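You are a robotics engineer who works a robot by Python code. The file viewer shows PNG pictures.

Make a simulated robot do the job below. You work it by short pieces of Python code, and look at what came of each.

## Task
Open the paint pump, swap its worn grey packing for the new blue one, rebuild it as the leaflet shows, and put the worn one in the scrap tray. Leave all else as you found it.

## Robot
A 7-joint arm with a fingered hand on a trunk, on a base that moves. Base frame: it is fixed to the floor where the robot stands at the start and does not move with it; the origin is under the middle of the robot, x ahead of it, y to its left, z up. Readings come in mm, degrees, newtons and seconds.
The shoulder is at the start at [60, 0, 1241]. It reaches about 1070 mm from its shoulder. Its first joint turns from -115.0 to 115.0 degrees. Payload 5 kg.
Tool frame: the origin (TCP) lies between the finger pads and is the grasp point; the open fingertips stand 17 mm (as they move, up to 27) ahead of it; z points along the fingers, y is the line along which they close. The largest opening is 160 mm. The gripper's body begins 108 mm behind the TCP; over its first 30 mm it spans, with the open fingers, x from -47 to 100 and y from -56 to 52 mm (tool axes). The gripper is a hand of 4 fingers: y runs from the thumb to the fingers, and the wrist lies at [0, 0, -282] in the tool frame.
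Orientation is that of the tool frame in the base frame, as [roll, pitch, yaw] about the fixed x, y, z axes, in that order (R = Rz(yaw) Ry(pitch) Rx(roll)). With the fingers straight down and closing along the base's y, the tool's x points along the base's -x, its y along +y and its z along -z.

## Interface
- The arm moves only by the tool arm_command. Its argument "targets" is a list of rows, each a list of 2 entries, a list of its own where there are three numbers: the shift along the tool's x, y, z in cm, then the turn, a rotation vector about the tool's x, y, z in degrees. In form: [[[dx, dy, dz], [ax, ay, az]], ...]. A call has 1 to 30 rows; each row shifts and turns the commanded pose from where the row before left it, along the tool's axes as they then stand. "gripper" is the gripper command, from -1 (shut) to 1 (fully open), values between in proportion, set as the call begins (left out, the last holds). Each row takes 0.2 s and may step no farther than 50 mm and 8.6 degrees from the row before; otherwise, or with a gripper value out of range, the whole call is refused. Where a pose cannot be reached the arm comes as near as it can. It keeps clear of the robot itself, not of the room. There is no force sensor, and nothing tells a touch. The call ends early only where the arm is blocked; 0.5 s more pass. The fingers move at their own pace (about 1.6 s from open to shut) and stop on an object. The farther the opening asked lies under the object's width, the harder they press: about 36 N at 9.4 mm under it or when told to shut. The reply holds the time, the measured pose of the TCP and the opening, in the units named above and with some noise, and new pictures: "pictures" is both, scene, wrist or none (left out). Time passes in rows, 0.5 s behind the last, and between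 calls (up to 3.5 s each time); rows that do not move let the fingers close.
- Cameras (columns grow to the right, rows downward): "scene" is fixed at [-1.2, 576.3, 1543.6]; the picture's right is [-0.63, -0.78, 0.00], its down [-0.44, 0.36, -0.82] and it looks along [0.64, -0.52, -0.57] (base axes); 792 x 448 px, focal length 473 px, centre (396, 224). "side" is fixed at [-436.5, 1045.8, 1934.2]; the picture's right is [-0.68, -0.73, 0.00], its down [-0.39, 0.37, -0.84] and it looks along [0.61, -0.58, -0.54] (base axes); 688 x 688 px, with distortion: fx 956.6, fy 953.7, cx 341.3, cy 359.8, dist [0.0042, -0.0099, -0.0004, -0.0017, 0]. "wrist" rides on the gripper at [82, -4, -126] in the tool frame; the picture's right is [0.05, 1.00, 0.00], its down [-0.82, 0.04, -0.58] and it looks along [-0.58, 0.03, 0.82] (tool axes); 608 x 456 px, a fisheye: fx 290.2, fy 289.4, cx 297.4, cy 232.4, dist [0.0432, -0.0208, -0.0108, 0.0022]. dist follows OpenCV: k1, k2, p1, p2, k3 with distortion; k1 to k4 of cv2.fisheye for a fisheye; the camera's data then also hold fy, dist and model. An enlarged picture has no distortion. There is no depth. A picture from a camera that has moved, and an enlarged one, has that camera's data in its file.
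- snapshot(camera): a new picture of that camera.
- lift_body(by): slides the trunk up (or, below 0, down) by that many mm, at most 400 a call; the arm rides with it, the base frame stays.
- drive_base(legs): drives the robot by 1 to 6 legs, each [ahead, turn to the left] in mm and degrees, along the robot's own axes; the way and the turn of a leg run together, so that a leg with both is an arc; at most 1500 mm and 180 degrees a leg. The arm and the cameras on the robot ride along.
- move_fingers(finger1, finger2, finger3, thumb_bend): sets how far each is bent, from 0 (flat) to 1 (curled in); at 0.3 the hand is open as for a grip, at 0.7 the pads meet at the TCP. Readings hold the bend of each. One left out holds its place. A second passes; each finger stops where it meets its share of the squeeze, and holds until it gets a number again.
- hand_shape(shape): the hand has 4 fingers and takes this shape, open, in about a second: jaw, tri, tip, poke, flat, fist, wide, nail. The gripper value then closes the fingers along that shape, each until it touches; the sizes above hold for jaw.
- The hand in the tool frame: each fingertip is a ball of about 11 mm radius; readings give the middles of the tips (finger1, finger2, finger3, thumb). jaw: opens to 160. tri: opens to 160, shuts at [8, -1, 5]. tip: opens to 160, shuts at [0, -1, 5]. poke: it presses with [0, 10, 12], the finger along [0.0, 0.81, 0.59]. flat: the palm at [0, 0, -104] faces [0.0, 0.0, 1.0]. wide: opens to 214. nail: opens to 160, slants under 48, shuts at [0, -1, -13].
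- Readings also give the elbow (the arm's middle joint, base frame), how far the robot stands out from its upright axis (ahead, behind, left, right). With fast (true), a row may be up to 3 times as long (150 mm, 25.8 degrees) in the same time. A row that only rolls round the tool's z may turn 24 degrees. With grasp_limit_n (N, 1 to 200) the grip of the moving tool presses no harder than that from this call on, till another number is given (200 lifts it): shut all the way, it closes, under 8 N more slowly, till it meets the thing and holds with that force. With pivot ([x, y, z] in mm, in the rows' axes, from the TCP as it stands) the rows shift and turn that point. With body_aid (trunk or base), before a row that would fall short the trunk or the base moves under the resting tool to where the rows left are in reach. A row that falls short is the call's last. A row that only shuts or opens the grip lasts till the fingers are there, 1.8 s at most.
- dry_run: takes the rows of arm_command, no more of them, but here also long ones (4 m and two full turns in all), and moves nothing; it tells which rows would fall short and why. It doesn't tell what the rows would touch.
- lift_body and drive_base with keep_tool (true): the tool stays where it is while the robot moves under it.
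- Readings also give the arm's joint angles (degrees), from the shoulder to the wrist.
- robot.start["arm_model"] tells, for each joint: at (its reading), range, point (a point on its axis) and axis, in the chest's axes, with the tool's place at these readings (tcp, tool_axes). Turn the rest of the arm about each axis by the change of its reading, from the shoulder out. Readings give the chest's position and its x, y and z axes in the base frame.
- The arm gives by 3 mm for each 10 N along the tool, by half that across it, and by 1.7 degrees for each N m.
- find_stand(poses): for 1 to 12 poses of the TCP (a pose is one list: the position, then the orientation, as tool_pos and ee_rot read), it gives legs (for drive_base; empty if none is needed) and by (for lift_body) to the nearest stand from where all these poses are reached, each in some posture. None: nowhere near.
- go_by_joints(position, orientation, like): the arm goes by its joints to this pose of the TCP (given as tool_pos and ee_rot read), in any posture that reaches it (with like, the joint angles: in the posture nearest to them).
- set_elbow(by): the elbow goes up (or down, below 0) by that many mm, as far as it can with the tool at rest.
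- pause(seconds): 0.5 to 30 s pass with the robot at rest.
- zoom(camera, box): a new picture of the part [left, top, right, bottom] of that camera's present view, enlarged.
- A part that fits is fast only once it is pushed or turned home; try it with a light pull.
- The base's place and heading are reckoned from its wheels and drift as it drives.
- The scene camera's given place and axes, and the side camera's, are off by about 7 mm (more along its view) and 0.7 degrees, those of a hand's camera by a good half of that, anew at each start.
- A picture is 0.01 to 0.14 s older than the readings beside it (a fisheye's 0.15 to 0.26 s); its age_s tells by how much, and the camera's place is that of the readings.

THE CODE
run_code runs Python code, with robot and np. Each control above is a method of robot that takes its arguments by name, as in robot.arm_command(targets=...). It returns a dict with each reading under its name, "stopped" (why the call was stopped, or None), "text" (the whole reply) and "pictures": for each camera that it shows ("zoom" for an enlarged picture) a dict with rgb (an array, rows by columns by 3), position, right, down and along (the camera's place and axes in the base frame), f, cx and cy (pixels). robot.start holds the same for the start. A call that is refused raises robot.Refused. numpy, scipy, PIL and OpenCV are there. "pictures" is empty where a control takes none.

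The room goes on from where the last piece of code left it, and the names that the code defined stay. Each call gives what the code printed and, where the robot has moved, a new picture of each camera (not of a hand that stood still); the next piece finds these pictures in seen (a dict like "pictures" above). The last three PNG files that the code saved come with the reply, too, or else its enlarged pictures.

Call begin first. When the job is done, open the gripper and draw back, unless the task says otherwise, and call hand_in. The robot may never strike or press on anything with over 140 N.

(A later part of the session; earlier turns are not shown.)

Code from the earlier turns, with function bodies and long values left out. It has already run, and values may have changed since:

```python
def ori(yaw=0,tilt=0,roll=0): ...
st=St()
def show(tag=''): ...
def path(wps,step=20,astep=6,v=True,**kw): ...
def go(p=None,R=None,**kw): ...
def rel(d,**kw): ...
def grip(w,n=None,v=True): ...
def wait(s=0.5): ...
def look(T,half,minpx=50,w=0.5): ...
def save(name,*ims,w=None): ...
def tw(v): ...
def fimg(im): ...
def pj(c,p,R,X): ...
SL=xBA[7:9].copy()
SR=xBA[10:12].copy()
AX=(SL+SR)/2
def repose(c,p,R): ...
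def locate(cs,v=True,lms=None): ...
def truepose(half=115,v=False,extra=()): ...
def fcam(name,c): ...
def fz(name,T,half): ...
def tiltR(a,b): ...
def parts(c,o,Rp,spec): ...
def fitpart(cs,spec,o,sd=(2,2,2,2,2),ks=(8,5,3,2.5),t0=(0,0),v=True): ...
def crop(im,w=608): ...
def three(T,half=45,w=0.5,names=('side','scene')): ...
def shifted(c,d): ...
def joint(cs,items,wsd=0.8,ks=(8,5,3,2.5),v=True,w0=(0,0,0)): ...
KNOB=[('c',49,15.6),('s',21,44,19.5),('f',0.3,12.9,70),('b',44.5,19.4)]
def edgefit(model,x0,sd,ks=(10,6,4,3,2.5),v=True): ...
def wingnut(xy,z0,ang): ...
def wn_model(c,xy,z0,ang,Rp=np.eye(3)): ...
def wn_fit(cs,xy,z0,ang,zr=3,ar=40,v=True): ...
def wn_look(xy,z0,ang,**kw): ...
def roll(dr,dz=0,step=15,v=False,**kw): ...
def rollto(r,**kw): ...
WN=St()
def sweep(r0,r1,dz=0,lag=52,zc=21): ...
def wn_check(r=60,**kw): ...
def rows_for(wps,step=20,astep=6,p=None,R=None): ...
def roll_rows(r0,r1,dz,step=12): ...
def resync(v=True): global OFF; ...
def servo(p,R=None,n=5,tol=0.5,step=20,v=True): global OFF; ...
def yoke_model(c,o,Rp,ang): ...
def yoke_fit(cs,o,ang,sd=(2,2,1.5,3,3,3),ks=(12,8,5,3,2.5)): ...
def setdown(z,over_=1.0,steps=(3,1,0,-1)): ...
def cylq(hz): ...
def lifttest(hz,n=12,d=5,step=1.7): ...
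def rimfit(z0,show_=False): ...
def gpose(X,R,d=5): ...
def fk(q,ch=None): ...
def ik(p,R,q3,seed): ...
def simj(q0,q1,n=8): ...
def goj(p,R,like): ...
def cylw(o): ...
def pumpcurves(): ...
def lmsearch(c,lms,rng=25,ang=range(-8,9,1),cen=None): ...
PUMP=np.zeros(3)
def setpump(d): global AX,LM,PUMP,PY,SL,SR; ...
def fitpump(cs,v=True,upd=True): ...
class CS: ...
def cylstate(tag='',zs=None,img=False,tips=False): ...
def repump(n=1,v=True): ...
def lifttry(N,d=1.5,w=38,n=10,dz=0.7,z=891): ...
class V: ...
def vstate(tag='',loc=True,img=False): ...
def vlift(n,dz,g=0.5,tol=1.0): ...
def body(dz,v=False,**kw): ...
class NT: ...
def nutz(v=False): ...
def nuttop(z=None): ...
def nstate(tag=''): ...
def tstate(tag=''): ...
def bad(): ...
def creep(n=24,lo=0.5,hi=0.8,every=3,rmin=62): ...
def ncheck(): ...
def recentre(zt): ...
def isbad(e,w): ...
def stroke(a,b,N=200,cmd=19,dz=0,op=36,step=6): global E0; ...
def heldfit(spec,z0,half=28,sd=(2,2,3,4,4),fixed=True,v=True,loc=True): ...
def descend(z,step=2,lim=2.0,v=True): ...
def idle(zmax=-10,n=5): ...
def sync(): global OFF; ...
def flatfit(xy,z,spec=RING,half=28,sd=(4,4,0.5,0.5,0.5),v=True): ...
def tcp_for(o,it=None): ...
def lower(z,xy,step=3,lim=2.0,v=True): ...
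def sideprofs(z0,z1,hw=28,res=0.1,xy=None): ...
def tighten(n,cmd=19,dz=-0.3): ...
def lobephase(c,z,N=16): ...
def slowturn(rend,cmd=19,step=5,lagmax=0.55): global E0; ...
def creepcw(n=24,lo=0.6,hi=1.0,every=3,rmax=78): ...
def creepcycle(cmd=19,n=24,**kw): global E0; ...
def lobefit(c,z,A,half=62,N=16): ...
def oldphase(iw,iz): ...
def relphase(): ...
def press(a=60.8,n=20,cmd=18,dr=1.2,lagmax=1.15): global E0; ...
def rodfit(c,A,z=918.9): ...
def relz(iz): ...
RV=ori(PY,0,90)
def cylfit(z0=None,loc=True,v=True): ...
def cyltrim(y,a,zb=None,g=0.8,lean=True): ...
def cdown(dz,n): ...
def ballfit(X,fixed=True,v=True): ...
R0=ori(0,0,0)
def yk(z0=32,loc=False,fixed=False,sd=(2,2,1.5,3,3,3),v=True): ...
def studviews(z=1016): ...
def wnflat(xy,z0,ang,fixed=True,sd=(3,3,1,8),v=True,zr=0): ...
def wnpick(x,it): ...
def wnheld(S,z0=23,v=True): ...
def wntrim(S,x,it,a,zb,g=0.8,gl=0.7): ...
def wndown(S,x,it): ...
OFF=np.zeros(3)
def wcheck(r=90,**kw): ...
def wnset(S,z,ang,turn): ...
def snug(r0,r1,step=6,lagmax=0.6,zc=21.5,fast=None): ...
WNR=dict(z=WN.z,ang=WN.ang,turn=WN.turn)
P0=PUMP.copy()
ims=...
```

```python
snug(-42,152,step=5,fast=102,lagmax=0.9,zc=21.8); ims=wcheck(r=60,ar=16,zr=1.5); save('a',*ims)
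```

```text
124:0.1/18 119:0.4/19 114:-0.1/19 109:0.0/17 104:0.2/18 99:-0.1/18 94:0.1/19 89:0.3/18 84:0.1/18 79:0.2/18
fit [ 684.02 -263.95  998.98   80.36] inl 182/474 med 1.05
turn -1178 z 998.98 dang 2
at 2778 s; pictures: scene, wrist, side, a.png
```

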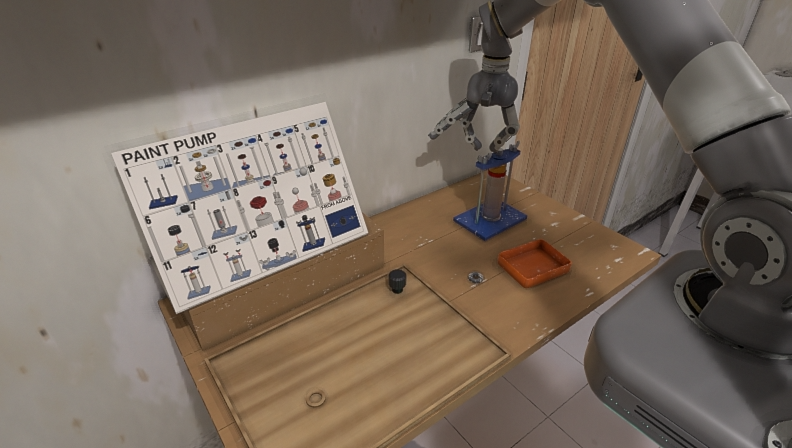

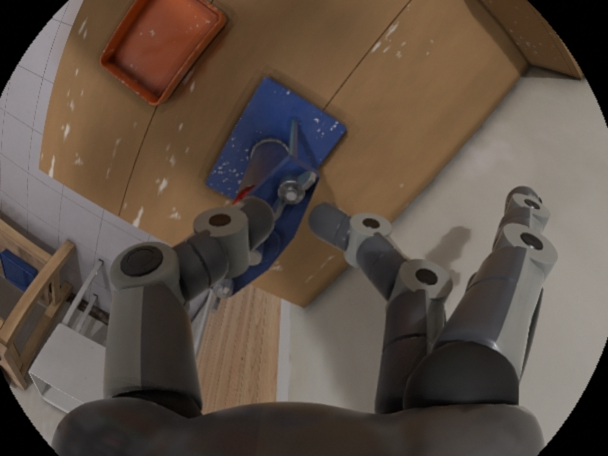

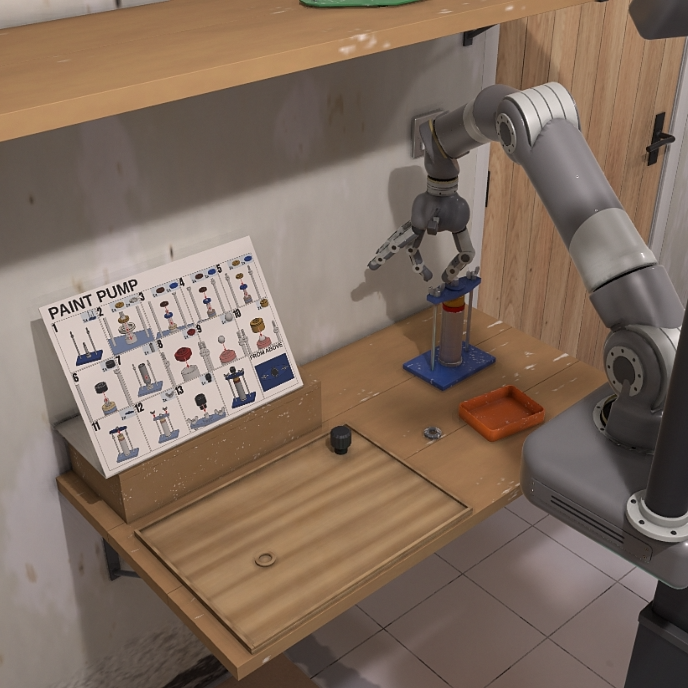

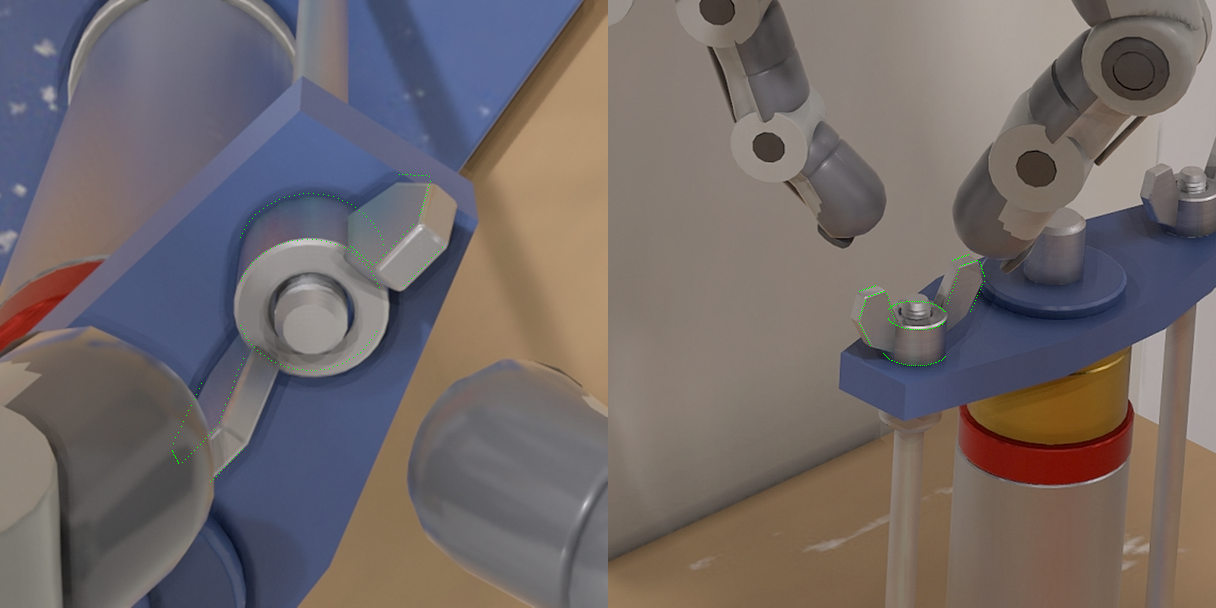

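```python
WN.turn=-1358
snug(-42,152,step=4,fast=102,lagmax=1.0,zc=21.8); WN.turn=-1358-((80.4-WN.ang)%180 if (80.4-WN.ang)%180>90 else (80.4-WN.ang)%180+180); WN.z=998.4
ims=wcheck(r=60,ar=20,zr=1.5); save('a',*ims); WNL=dict(z=WN.z,ang=WN.ang,turn=WN.turn)
P0=PUMP.copy(); repump(2); setpump(P0)
```

```text
125:0.4/20 121:0.3/18 117:0.3/17 113:0.2/18 109:0.5/18 105:0.3/18 101:0.3/18 97:0.7/18 93:0.5/19 89:0.4/19 85:0.5/18 81:0.3/19 79:0.8/18
fit [ 684.31 -264.09  998.47   87.55] inl 235/474 med 0.79
turn -1531 z 998.47 dang 9
pump [ 10.58 -22.11   1.18] n 62 res 0.04 tool dz [1.79 1.84]
at 2796 s; pictures: scene, wrist, side, a.png
```

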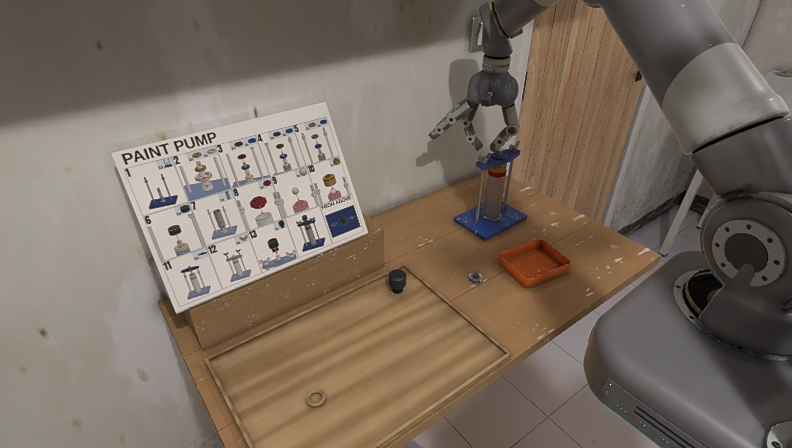

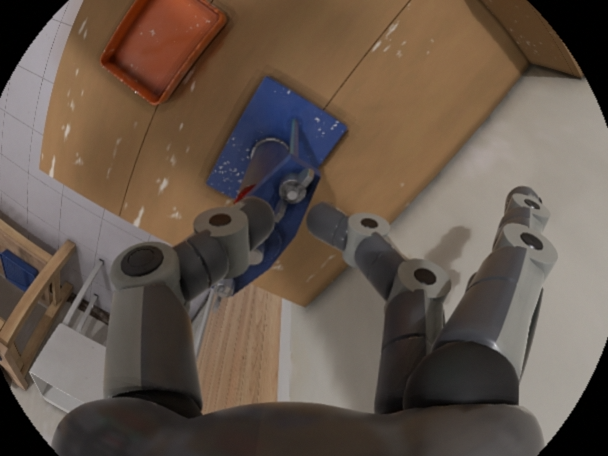

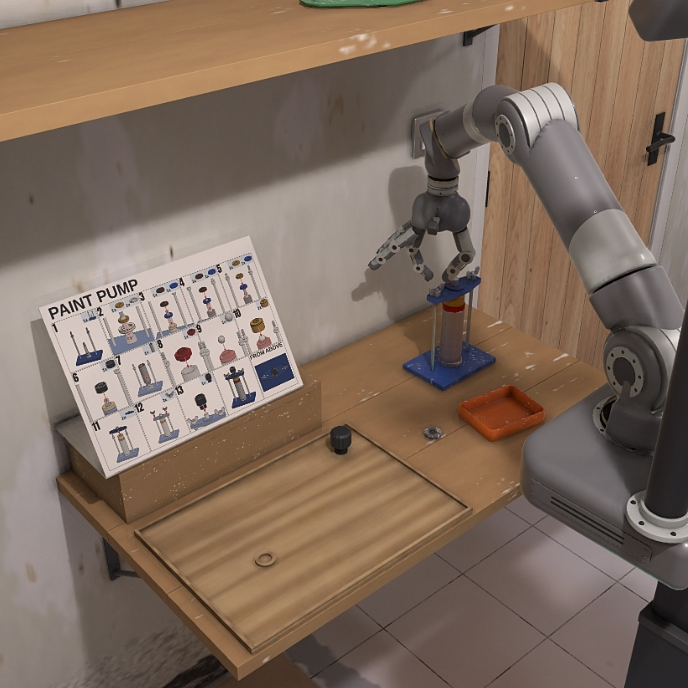

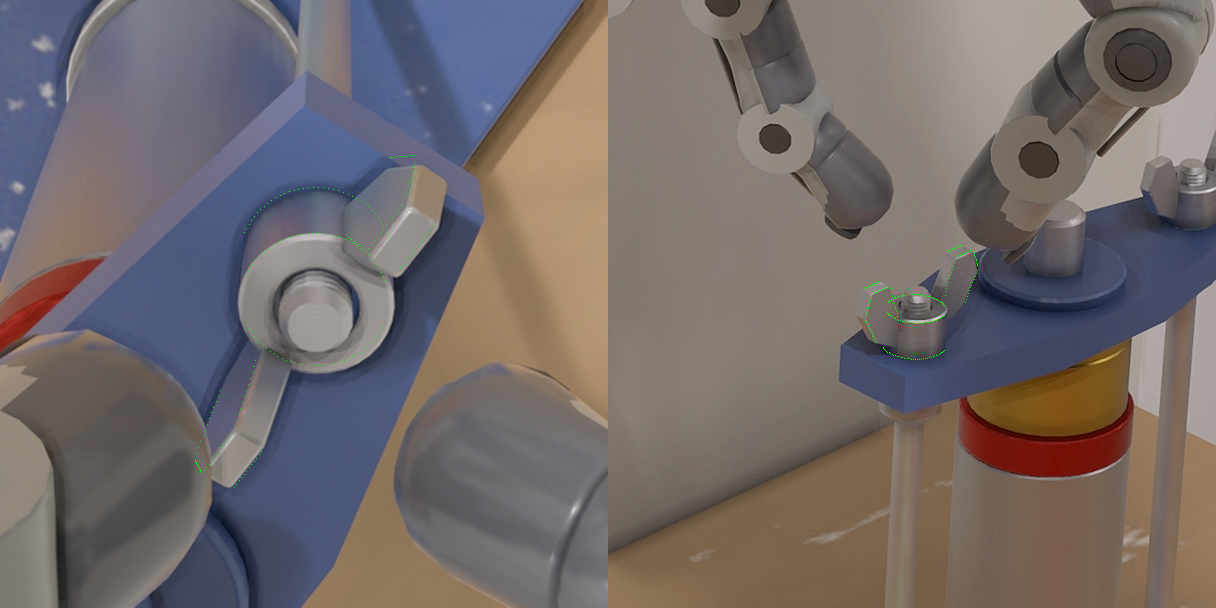

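```python
def nip(r1,r0=110):
    a0=WN.ang; t0=WN.turn; z0=WN.z
    snug(r0,r1,step=3,fast=138,lagmax=1.2,zc=21.8); WN.ang=a0-5; WN.turn=t0-5; WN.z=z0
    return wcheck(r=60,ar=12,zr=0.75)
ims=nip(157); WNL=dict(z=WN.z,ang=WN.ang,turn=WN.turn); save('a',*ims)
go(st.p+[0,0,14],step=10,v=False); rollto(90); go(np.r_[SR,1062]-OFF,step=12)
wnset(SR,WNR['z'],WNR['ang'],WNR['turn']); servo([*SR,1048],step=8)
ims=nip(157,r0=105); WNR=dict(z=WN.z,ang=WN.ang,turn=WN.turn); save('b',*ims)
P0=PUMP.copy(); repump(2); setpump(P0)
```

```text
90:0.1/18 87:0.0/19 84:-0.2/18 81:0.2/19 78:0.5/18 75:0.6/18 74:0.7/18
fit [ 684.41 -264.37  998.36   83.6 ] inl 236/474 med 0.82
turn -1535 z 998.36 dang 1
 pos [ 681.4 -375.  1060.6] e [ 0.6   0.03 -1.45] a [ 0.3  -0.01  0.2 ] w 17.0 q [21, 57, -22, 53, -6, 86, -64] elb [376, -139, 1425] 
servo err [-0.17  0.45  0.1 ] OFF [0.83 1.34 0.02] it 0
90:0.2/17 87:0.2/20 84:0.4/20 81:0.6/19 78:0.5/19 75:0.5/19 74:0.5/19
fit [ 681.67 -373.81  998.55   83.37] inl 239/474 med 0.67
turn -1534 z 998.55 dang -4
pump [ 10.98 -22.28   1.23] n 57 res 0.04 tool dz [-0.02 -0.07]
at 2824 s; pictures: scene, wrist, side, a.png, b.png
```

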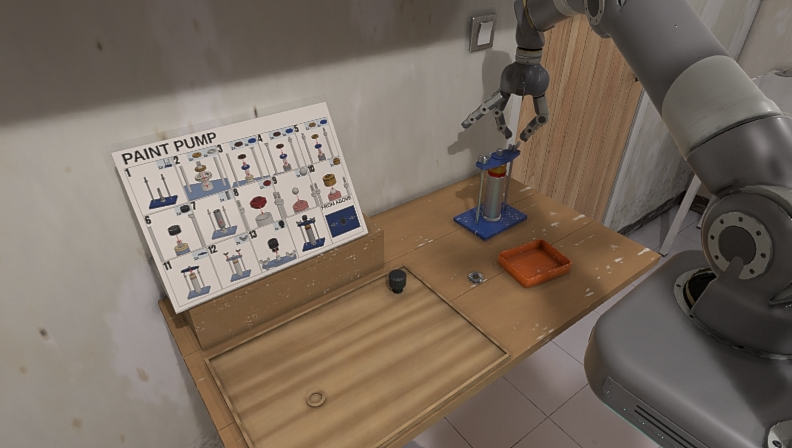

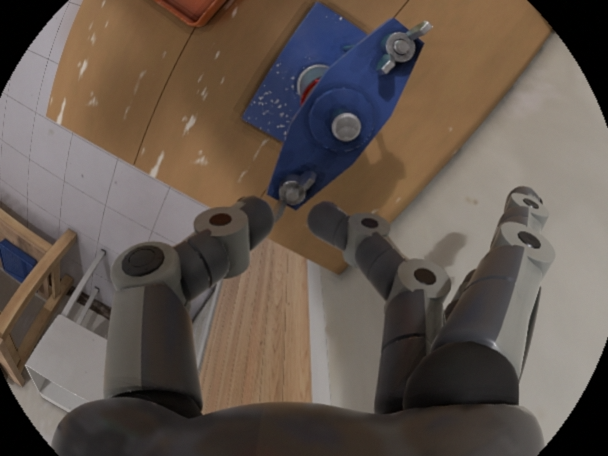

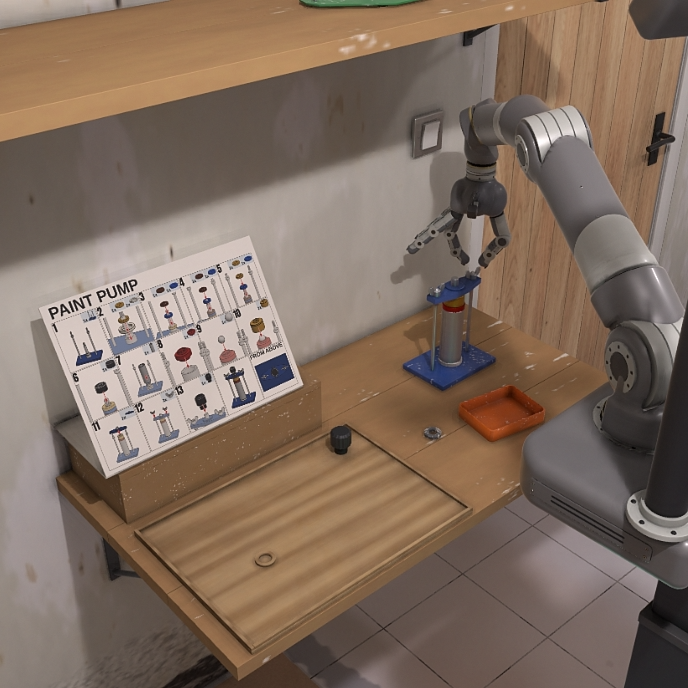

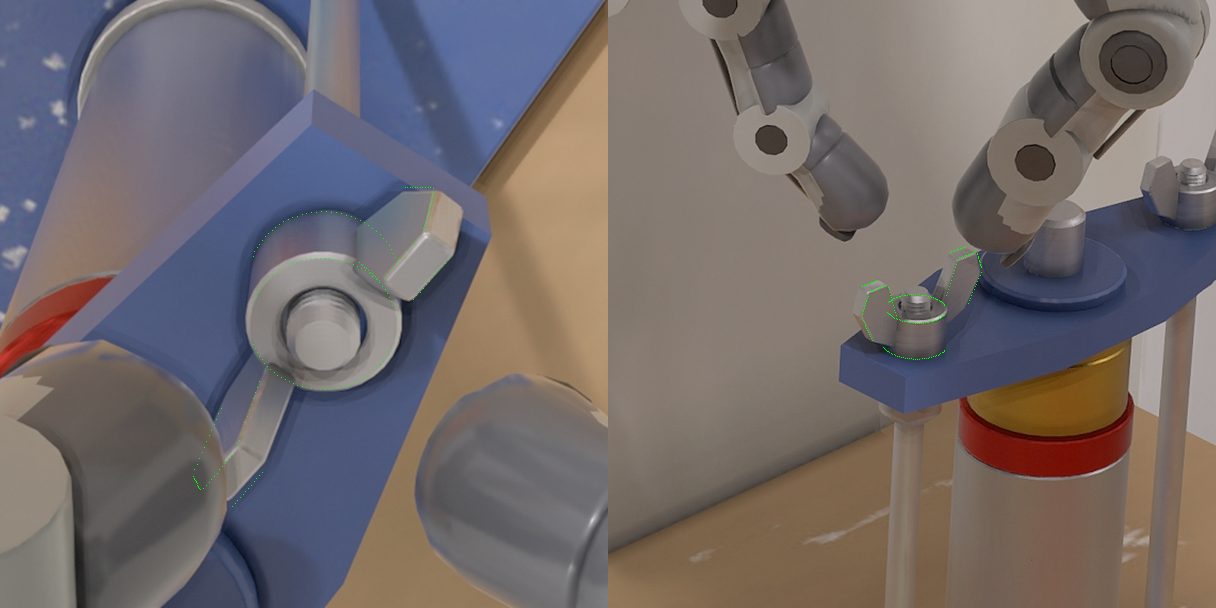

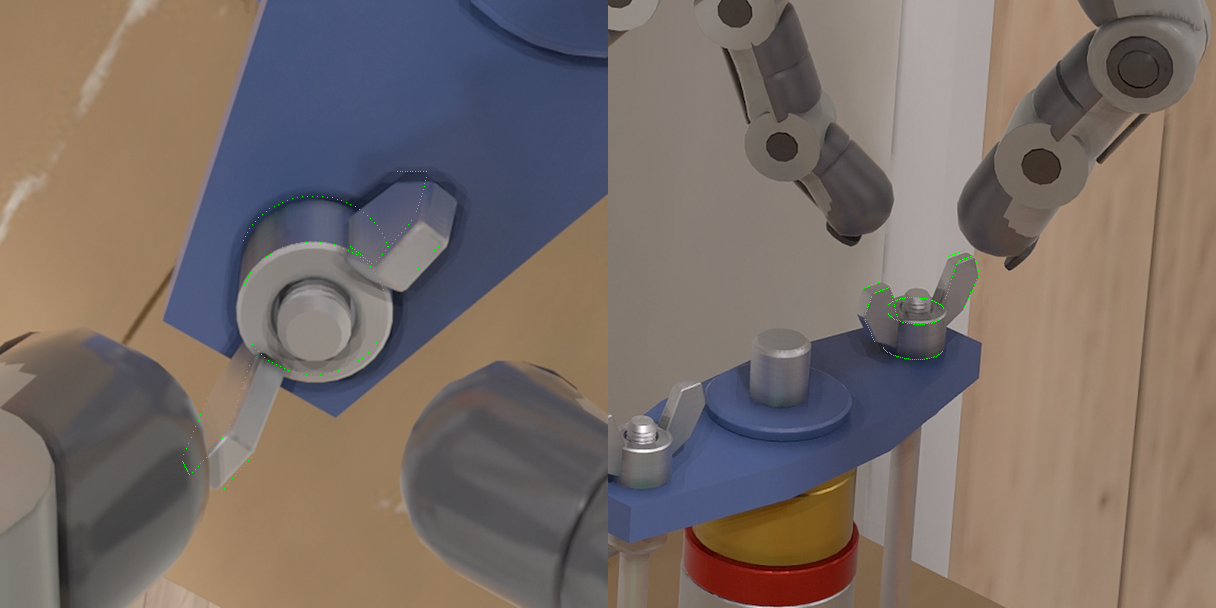

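```python
go(st.p+[0,0,20],step=10,v=False); rollto(90); grip(58,6)
KN=np.array([621.6,62.2])
path([([570,-280,1065],None),([530,-50,980],ori(0,0,40)),([600,50,930],R0),([*KN,900],R0)],step=25); st.roll=0
y,it,ims=flatfit(KN,807.8,spec=KNOB,half=45,sd=(4,4,1,0.5,0.5))
c=look((*KN,835),40)
rel(st.R@[it[0],it[1]+0.9,it[2]-42],step=10)
def knobfit(xy,z,sd=(2,2,1,0.5,0.5),loc=False,v=True):
    T=np.r_[xy,z+28]
    if loc: q,Q,cs=truepose(extra=[(T,38)]); c=cs[1]
    else: c=look(T,38)
    w0,ys,ims=joint([c,fz('side',T,44),fz('scene',T,44)],[(KNOB,np.r_[xy,z],sd)],wsd=0.3 if loc else 1,ks=(20,12,8,5,3),v=False); y=ys[0]
    it=c['tR'].T@(y[:3]-c['tp']-w0); a=tiltR(*y[3:])[:,2]
    if v: print('knob',np.round(y[:3],1),'lean',np.round(np.degrees(a[:2]),1),'in tool',np.round(it,1),'off',np.round(w0,1),'w',st.r['width'])
    return y,it,a,ims
y,it,a,ims=knobfit(y[:2],y[2]); save('a',*ims)
```

```text
grip 58 -> 56.8 [[0.1, 39.5, 6.8], [-0.7, -42.2, 3.8]] [ 0.51  0.83 -0.45]
 pos [623.8  61.6 899.6] e [ 2.2  -0.61 -0.35] a [-0.2  0.3 -0.1] w 57.2 q [-6, 47, 1, 98, -12, 41, -93] elb [368, 28, 1482] 
part [621.4  63.4 808.   -0.1  -0.4] in tool [ 2.9  1.7 91.6] wrist off [ 0.8  0.5 -0. ] w 57.2
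 pos [617.9  64.4 850.6] e [-0.8  -0.41  0.25] a [-0.2  0.2 -0.1] w 57.2 q [-6, 52, 1, 97, -11, 35, -90] elb [388, 33, 1451] 
knob [621.3  63.4 808.2] lean [-0.4  0.3] in tool [-2.9 -1.8 42.1] off [ 0.7  0.7 -0.4] w 57.2
at 2835 s; pictures: scene, wrist, side, a.png
```

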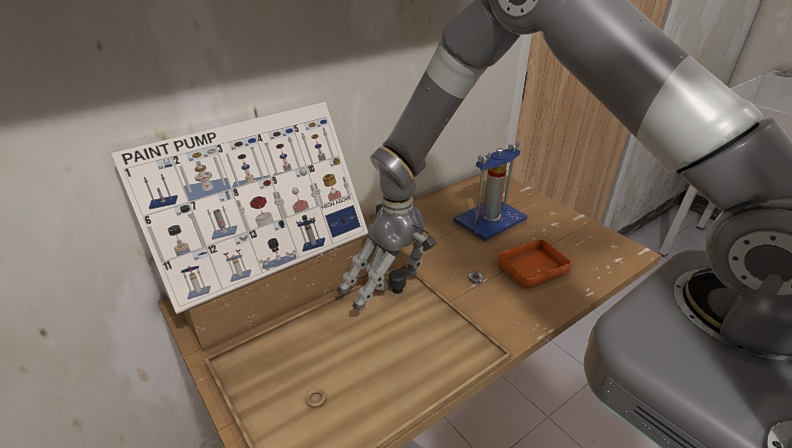

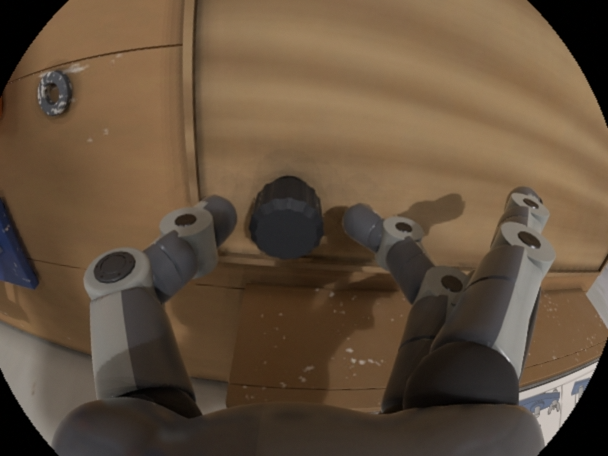

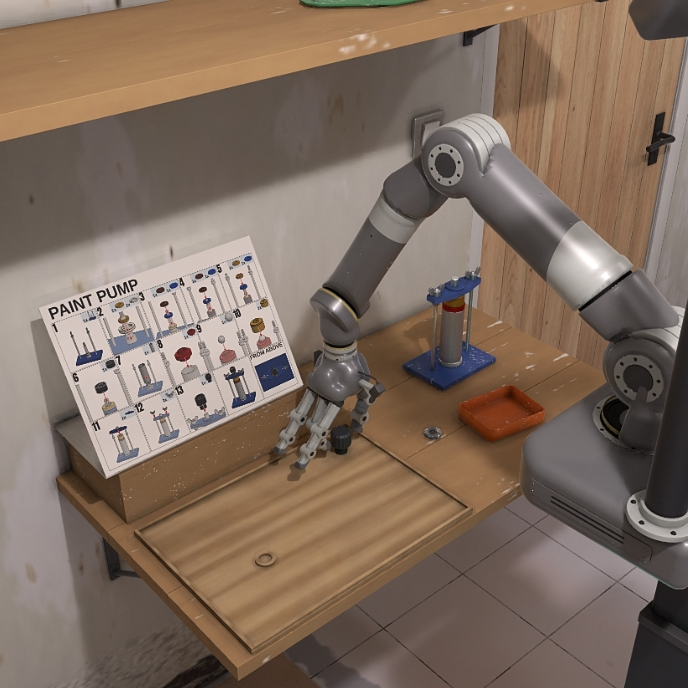

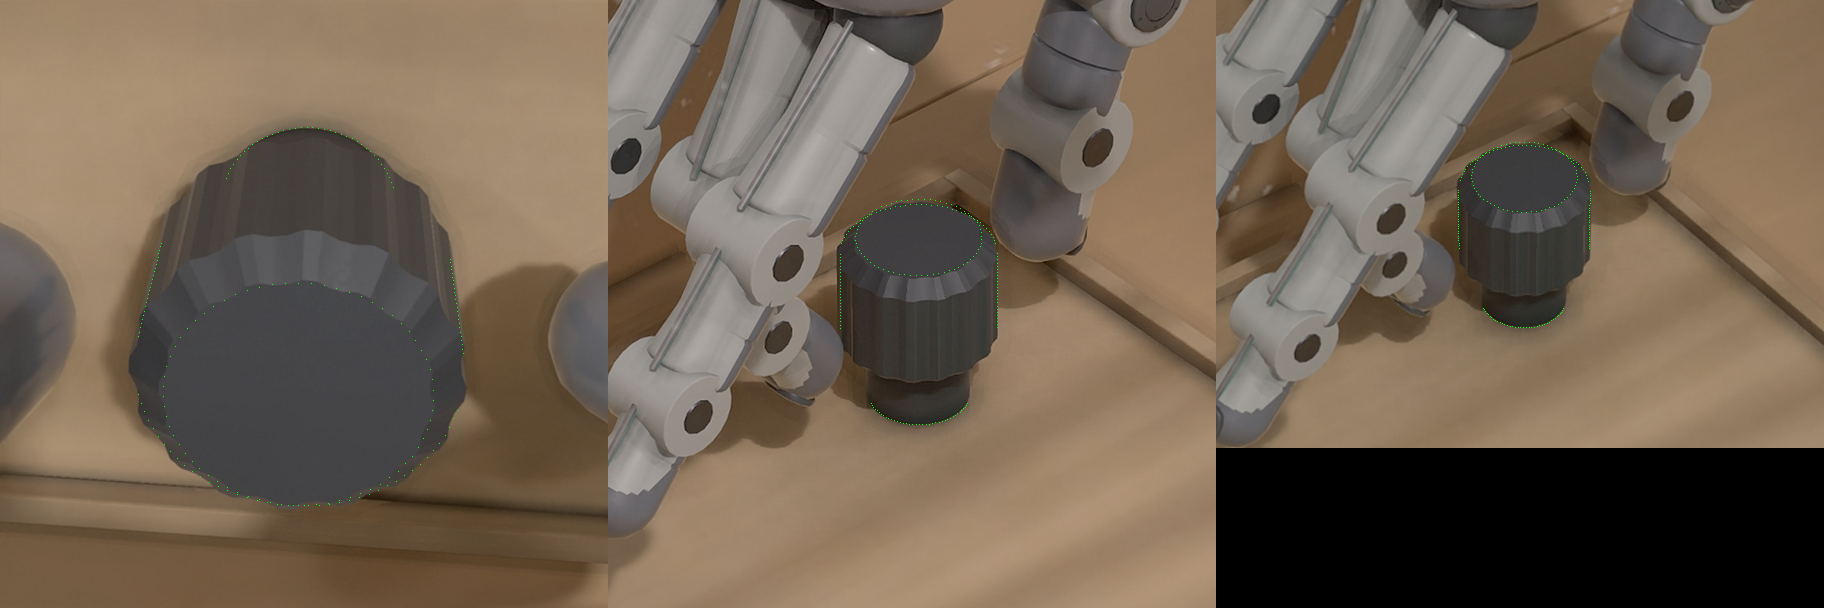

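```python
for i in range(3):
    d=np.array([it[0],it[1]+0.8,it[2]-37])
    if np.abs(d).max()<0.6: break
    rel(st.R@(d*(0.9 if i==0 else 0.7)),step=4,v=False); y,it,a,ims=knobfit(y[:2],y[2])
grip(42,5); grip(24,5); wait(0.5); grip(24,8); wait(0.5); print(st.r['width'])
rel([0,0,16],step=4); o=tw((0,0,37)); y,it,a,ims=knobfit(o[:2],o[2],sd=(2,2,2,3,3)); wait(1); y,it,a,ims=knobfit(y[:2],y[2],sd=(2,2,2,3,3)); save('a',*ims)
```

```text
knob [621.5  63.3 808. ] lean [-0.5  0.3] in tool [ 0.5 -0.9 37.8] off [0.5 0.2 0.2] w 57.2
knob [621.3  63.4 808.2] lean [-0.5  0.3] in tool [-0.2 -0.1 36.7] off [ 0.1 -0.5 -0.2] w 57.2
knob [621.4  63.3 808.1] lean [-0.5  0.3] in tool [ 0.3 -0.7 37.1] off [ 0.1  0.5 -0.5] w 57.2
grip 42 -> 43.1 [[0.4, 30.7, 5.5], [-0.1, -33.3, 3.7]] [ 0.6  -0.71  0.35]
grip 24 -> 36.6 [[-0.3, 28.3, 6.1], [0.3, -30.8, 4.2]] [ 0.6  -0.71  0.25]
grip 24 -> 35.8 [[-0.3, 28.3, 6.1], [-0.4, -30.1, 3.9]] [ 0.7  -0.71  0.25]
35.8
 pos [622.1  65.3 860.6] e [ 1.    0.99 -0.75] a [-0.2  0.2 -0.1] w 35.9 q [-6, 51, 2, 97, -12, 37, -91] elb [385, 35, 1459] 
knob [621.9  65.1 823.9] lean [-1.2  1. ] in tool [ 0.6 -0.7 36. ] off [ 0.6  0.5 -0.3] w 35.9
knob [621.8  65.1 824. ] lean [-1.2  1. ] in tool [ 0.6 -0.6 35.9] off [ 0.5  0.5 -0.4] w 35.9
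at 2846 s; pictures: scene, wrist, side, a.png
```

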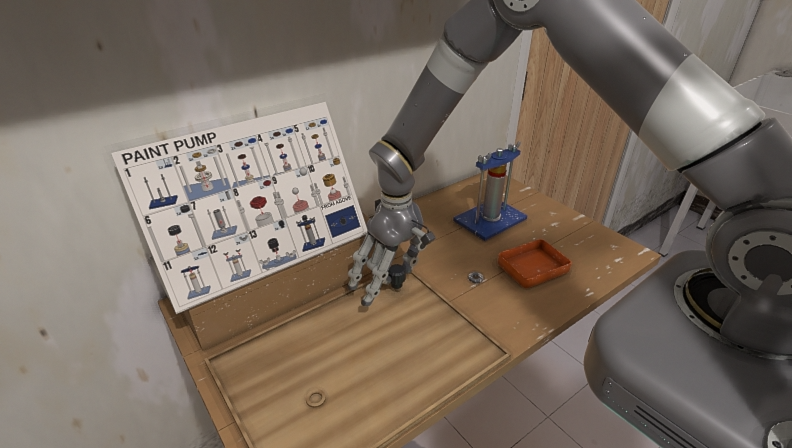

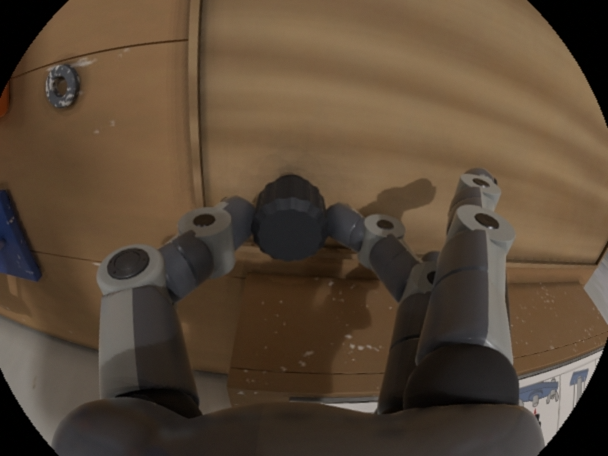

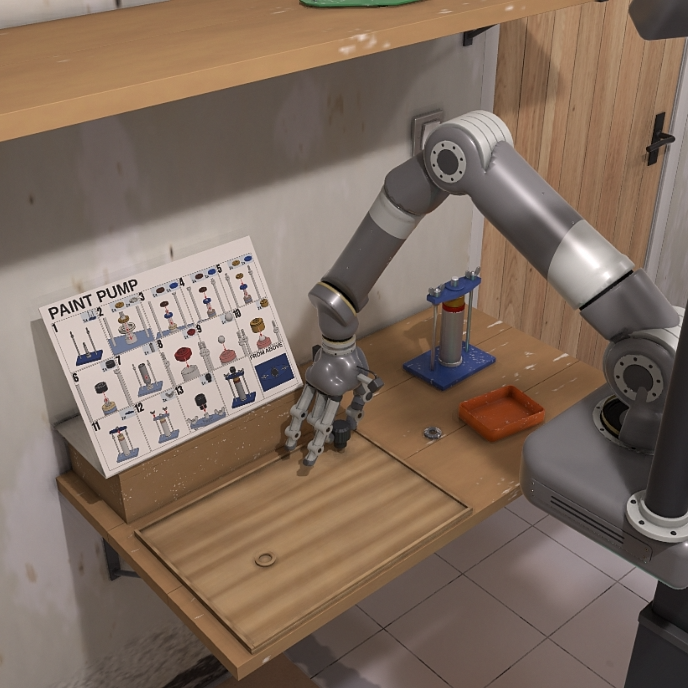

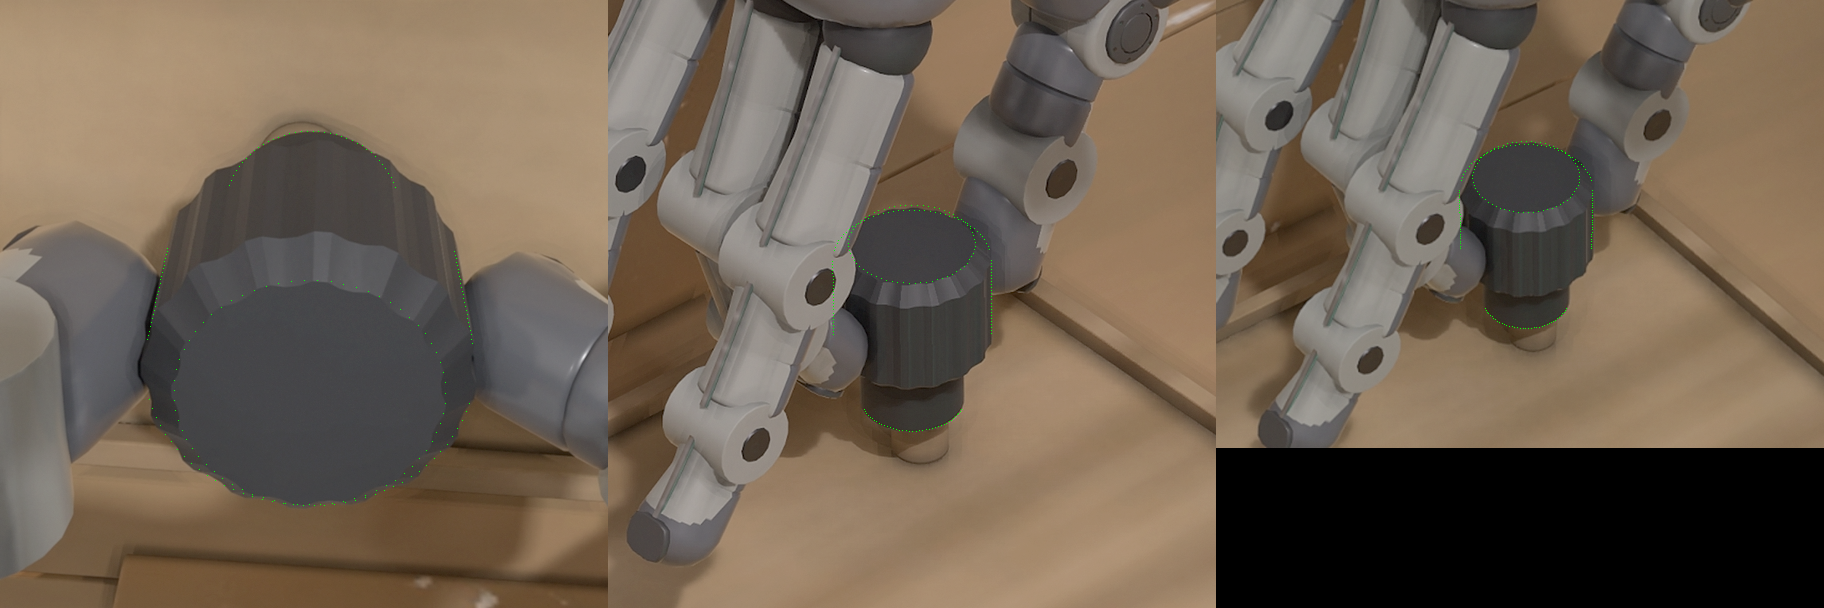

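```python
rel([0,0,30],step=6)
path([([600,50,940],None),([530,-50,1000],ori(0,0,40)),([570,-280,1080],RV),([*AX,1080],RV)],step=18,astep=5); st.roll=90
go(np.r_[AX,1064]-OFF,step=6)
# the pin's place, from the yoke fit
PIN=AX+[0.45,-0.5]
y,it,a,ims=knobfit(AX,1028,sd=(2,2,2,3,3),loc=True)
wntrim(PIN,y,it,a,1021.5); y,it,a,ims=knobfit(PIN,1021.5,sd=(2,2,2,3,3),loc=True)
for i in range(4):
    if np.abs(y[:2]-PIN).max()<0.4: break
    wntrim(PIN,y,it,a,1021,g=0.6,gl=0); y,it,a,ims=knobfit(PIN,1021,sd=(2,2,2,3,3),loc=True)
print(y[:2]-AX); save('a',*ims); save('b',*sideprofs(990,1060,hw=32))
```

```text
pos [622.4  65.8 891.2] e [ 1.3   1.49 -0.15] a [-0.2  0.2 -0.1] w 35.9 q [-5, 48, 2, 98, -13, 40, -92] elb [374, 31, 1475] 
 pos [ 683.2 -318.5 1079.2] e [ 0.22  0.45 -0.75] a [ 0.1 -0.1  0. ] w 35.9 q [16, 51, -21, 62, -6, 83, -58] elb [368, -104, 1460] 
 pos [ 683.2 -319.1 1063.3] e [ 1.06  1.24 -0.65] a [-0.2 -0.2  0. ] w 35.9 q [16, 52, -21, 63, -6, 80, -58] elb [368, -103, 1452] 
knob [ 683.1 -318.6 1027.7] lean [0.1 1.4] in tool [ 0.5 -0.4 35.8] off [-0.1 -0.2  0.1] w 35.9
knob [ 683.  -319.2 1020.9] lean [0.1 0.2] in tool [ 0.4 -0.4 36.4] off [-0.1 -0.  -0. ] w 35.9
knob [ 683.1 -319.3 1021. ] lean [-0.   0.3] in tool [ 0.4 -0.3 36.4] off [-0.   0.  -0.1] w 35.9
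[ 0.11 -0.31]
at 2858 s; pictures: scene, wrist, side, a.png, b.png
```

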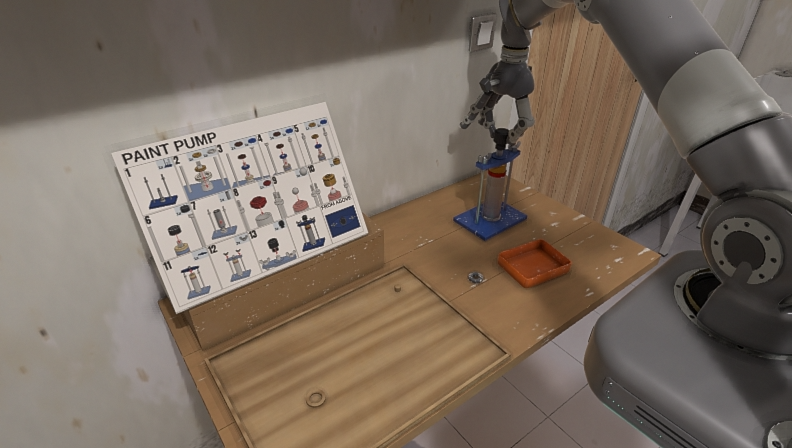

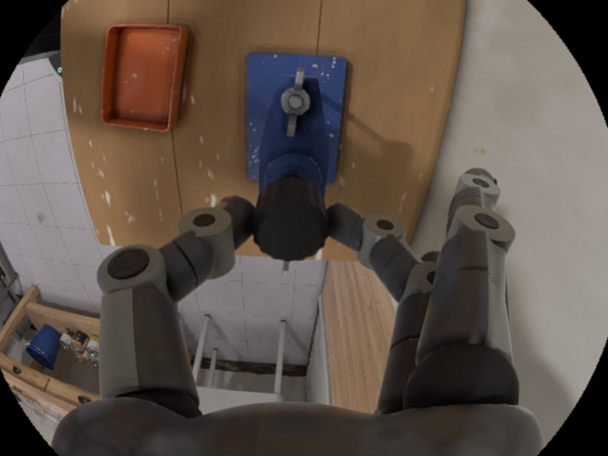

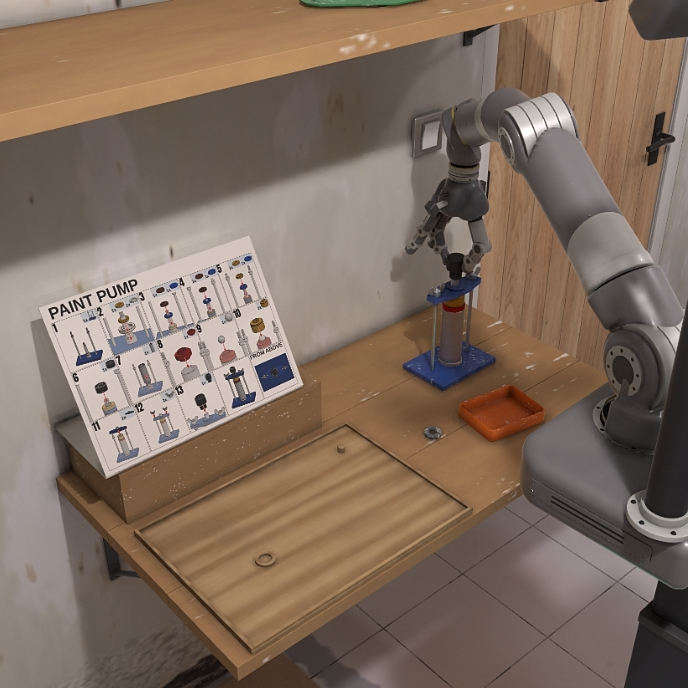

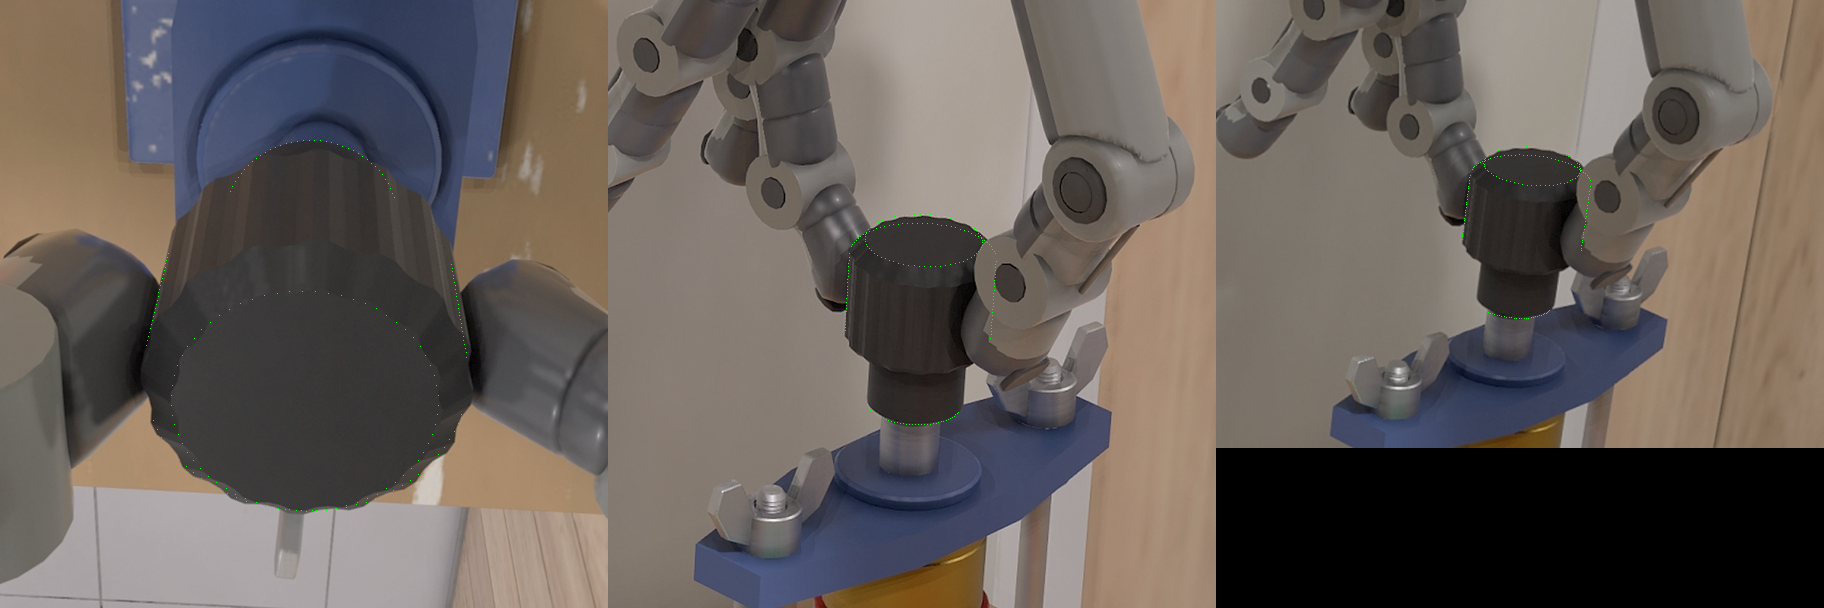

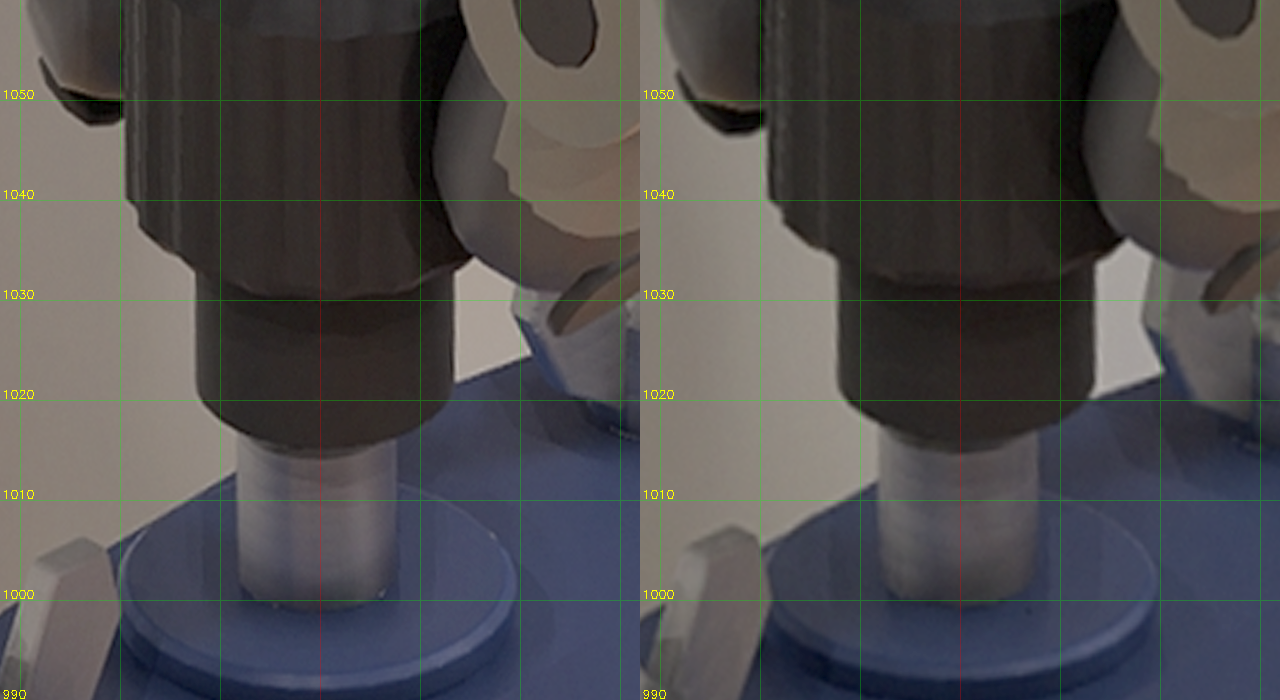

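```python
import inspect
show()
```

```text
 pos [ 683.5 -321.5 1056.6] e [ 0.98  0.21 -1.24] a [-0.45 -0.02 -0.1 ] w 35.9 q [17, 52, -20, 62, -5, 81, -58] elb [373, -110, 1452]
at 2858 s; pictures: none, as the robot has not moved
```

```python
y,it,a,ims=knobfit(AX,1021,sd=(2,2,2,3,3),loc=True)
print(AX,PIN,y[:2]-PIN)
save('a',*ims)
save('b',*sideprofs(990,1060,hw=30,res=0.12))
print(KNOB)
```

```text
knob [ 683.  -319.3 1020.9] lean [0.1 0.3] in tool [ 0.4 -0.3 36.4] off [ 0.  0. -0.] w 35.9
[ 682.95 -318.98] [ 683.4  -319.48] [-0.39  0.22]
[('c', 49, 15.6), ('s', 21, 44, 19.5), ('f', 0.3, 12.9, 70), ('b', 44.5, 19.4)]
at 2859 s; pictures: scene, wrist, side, a.png, b.png
```

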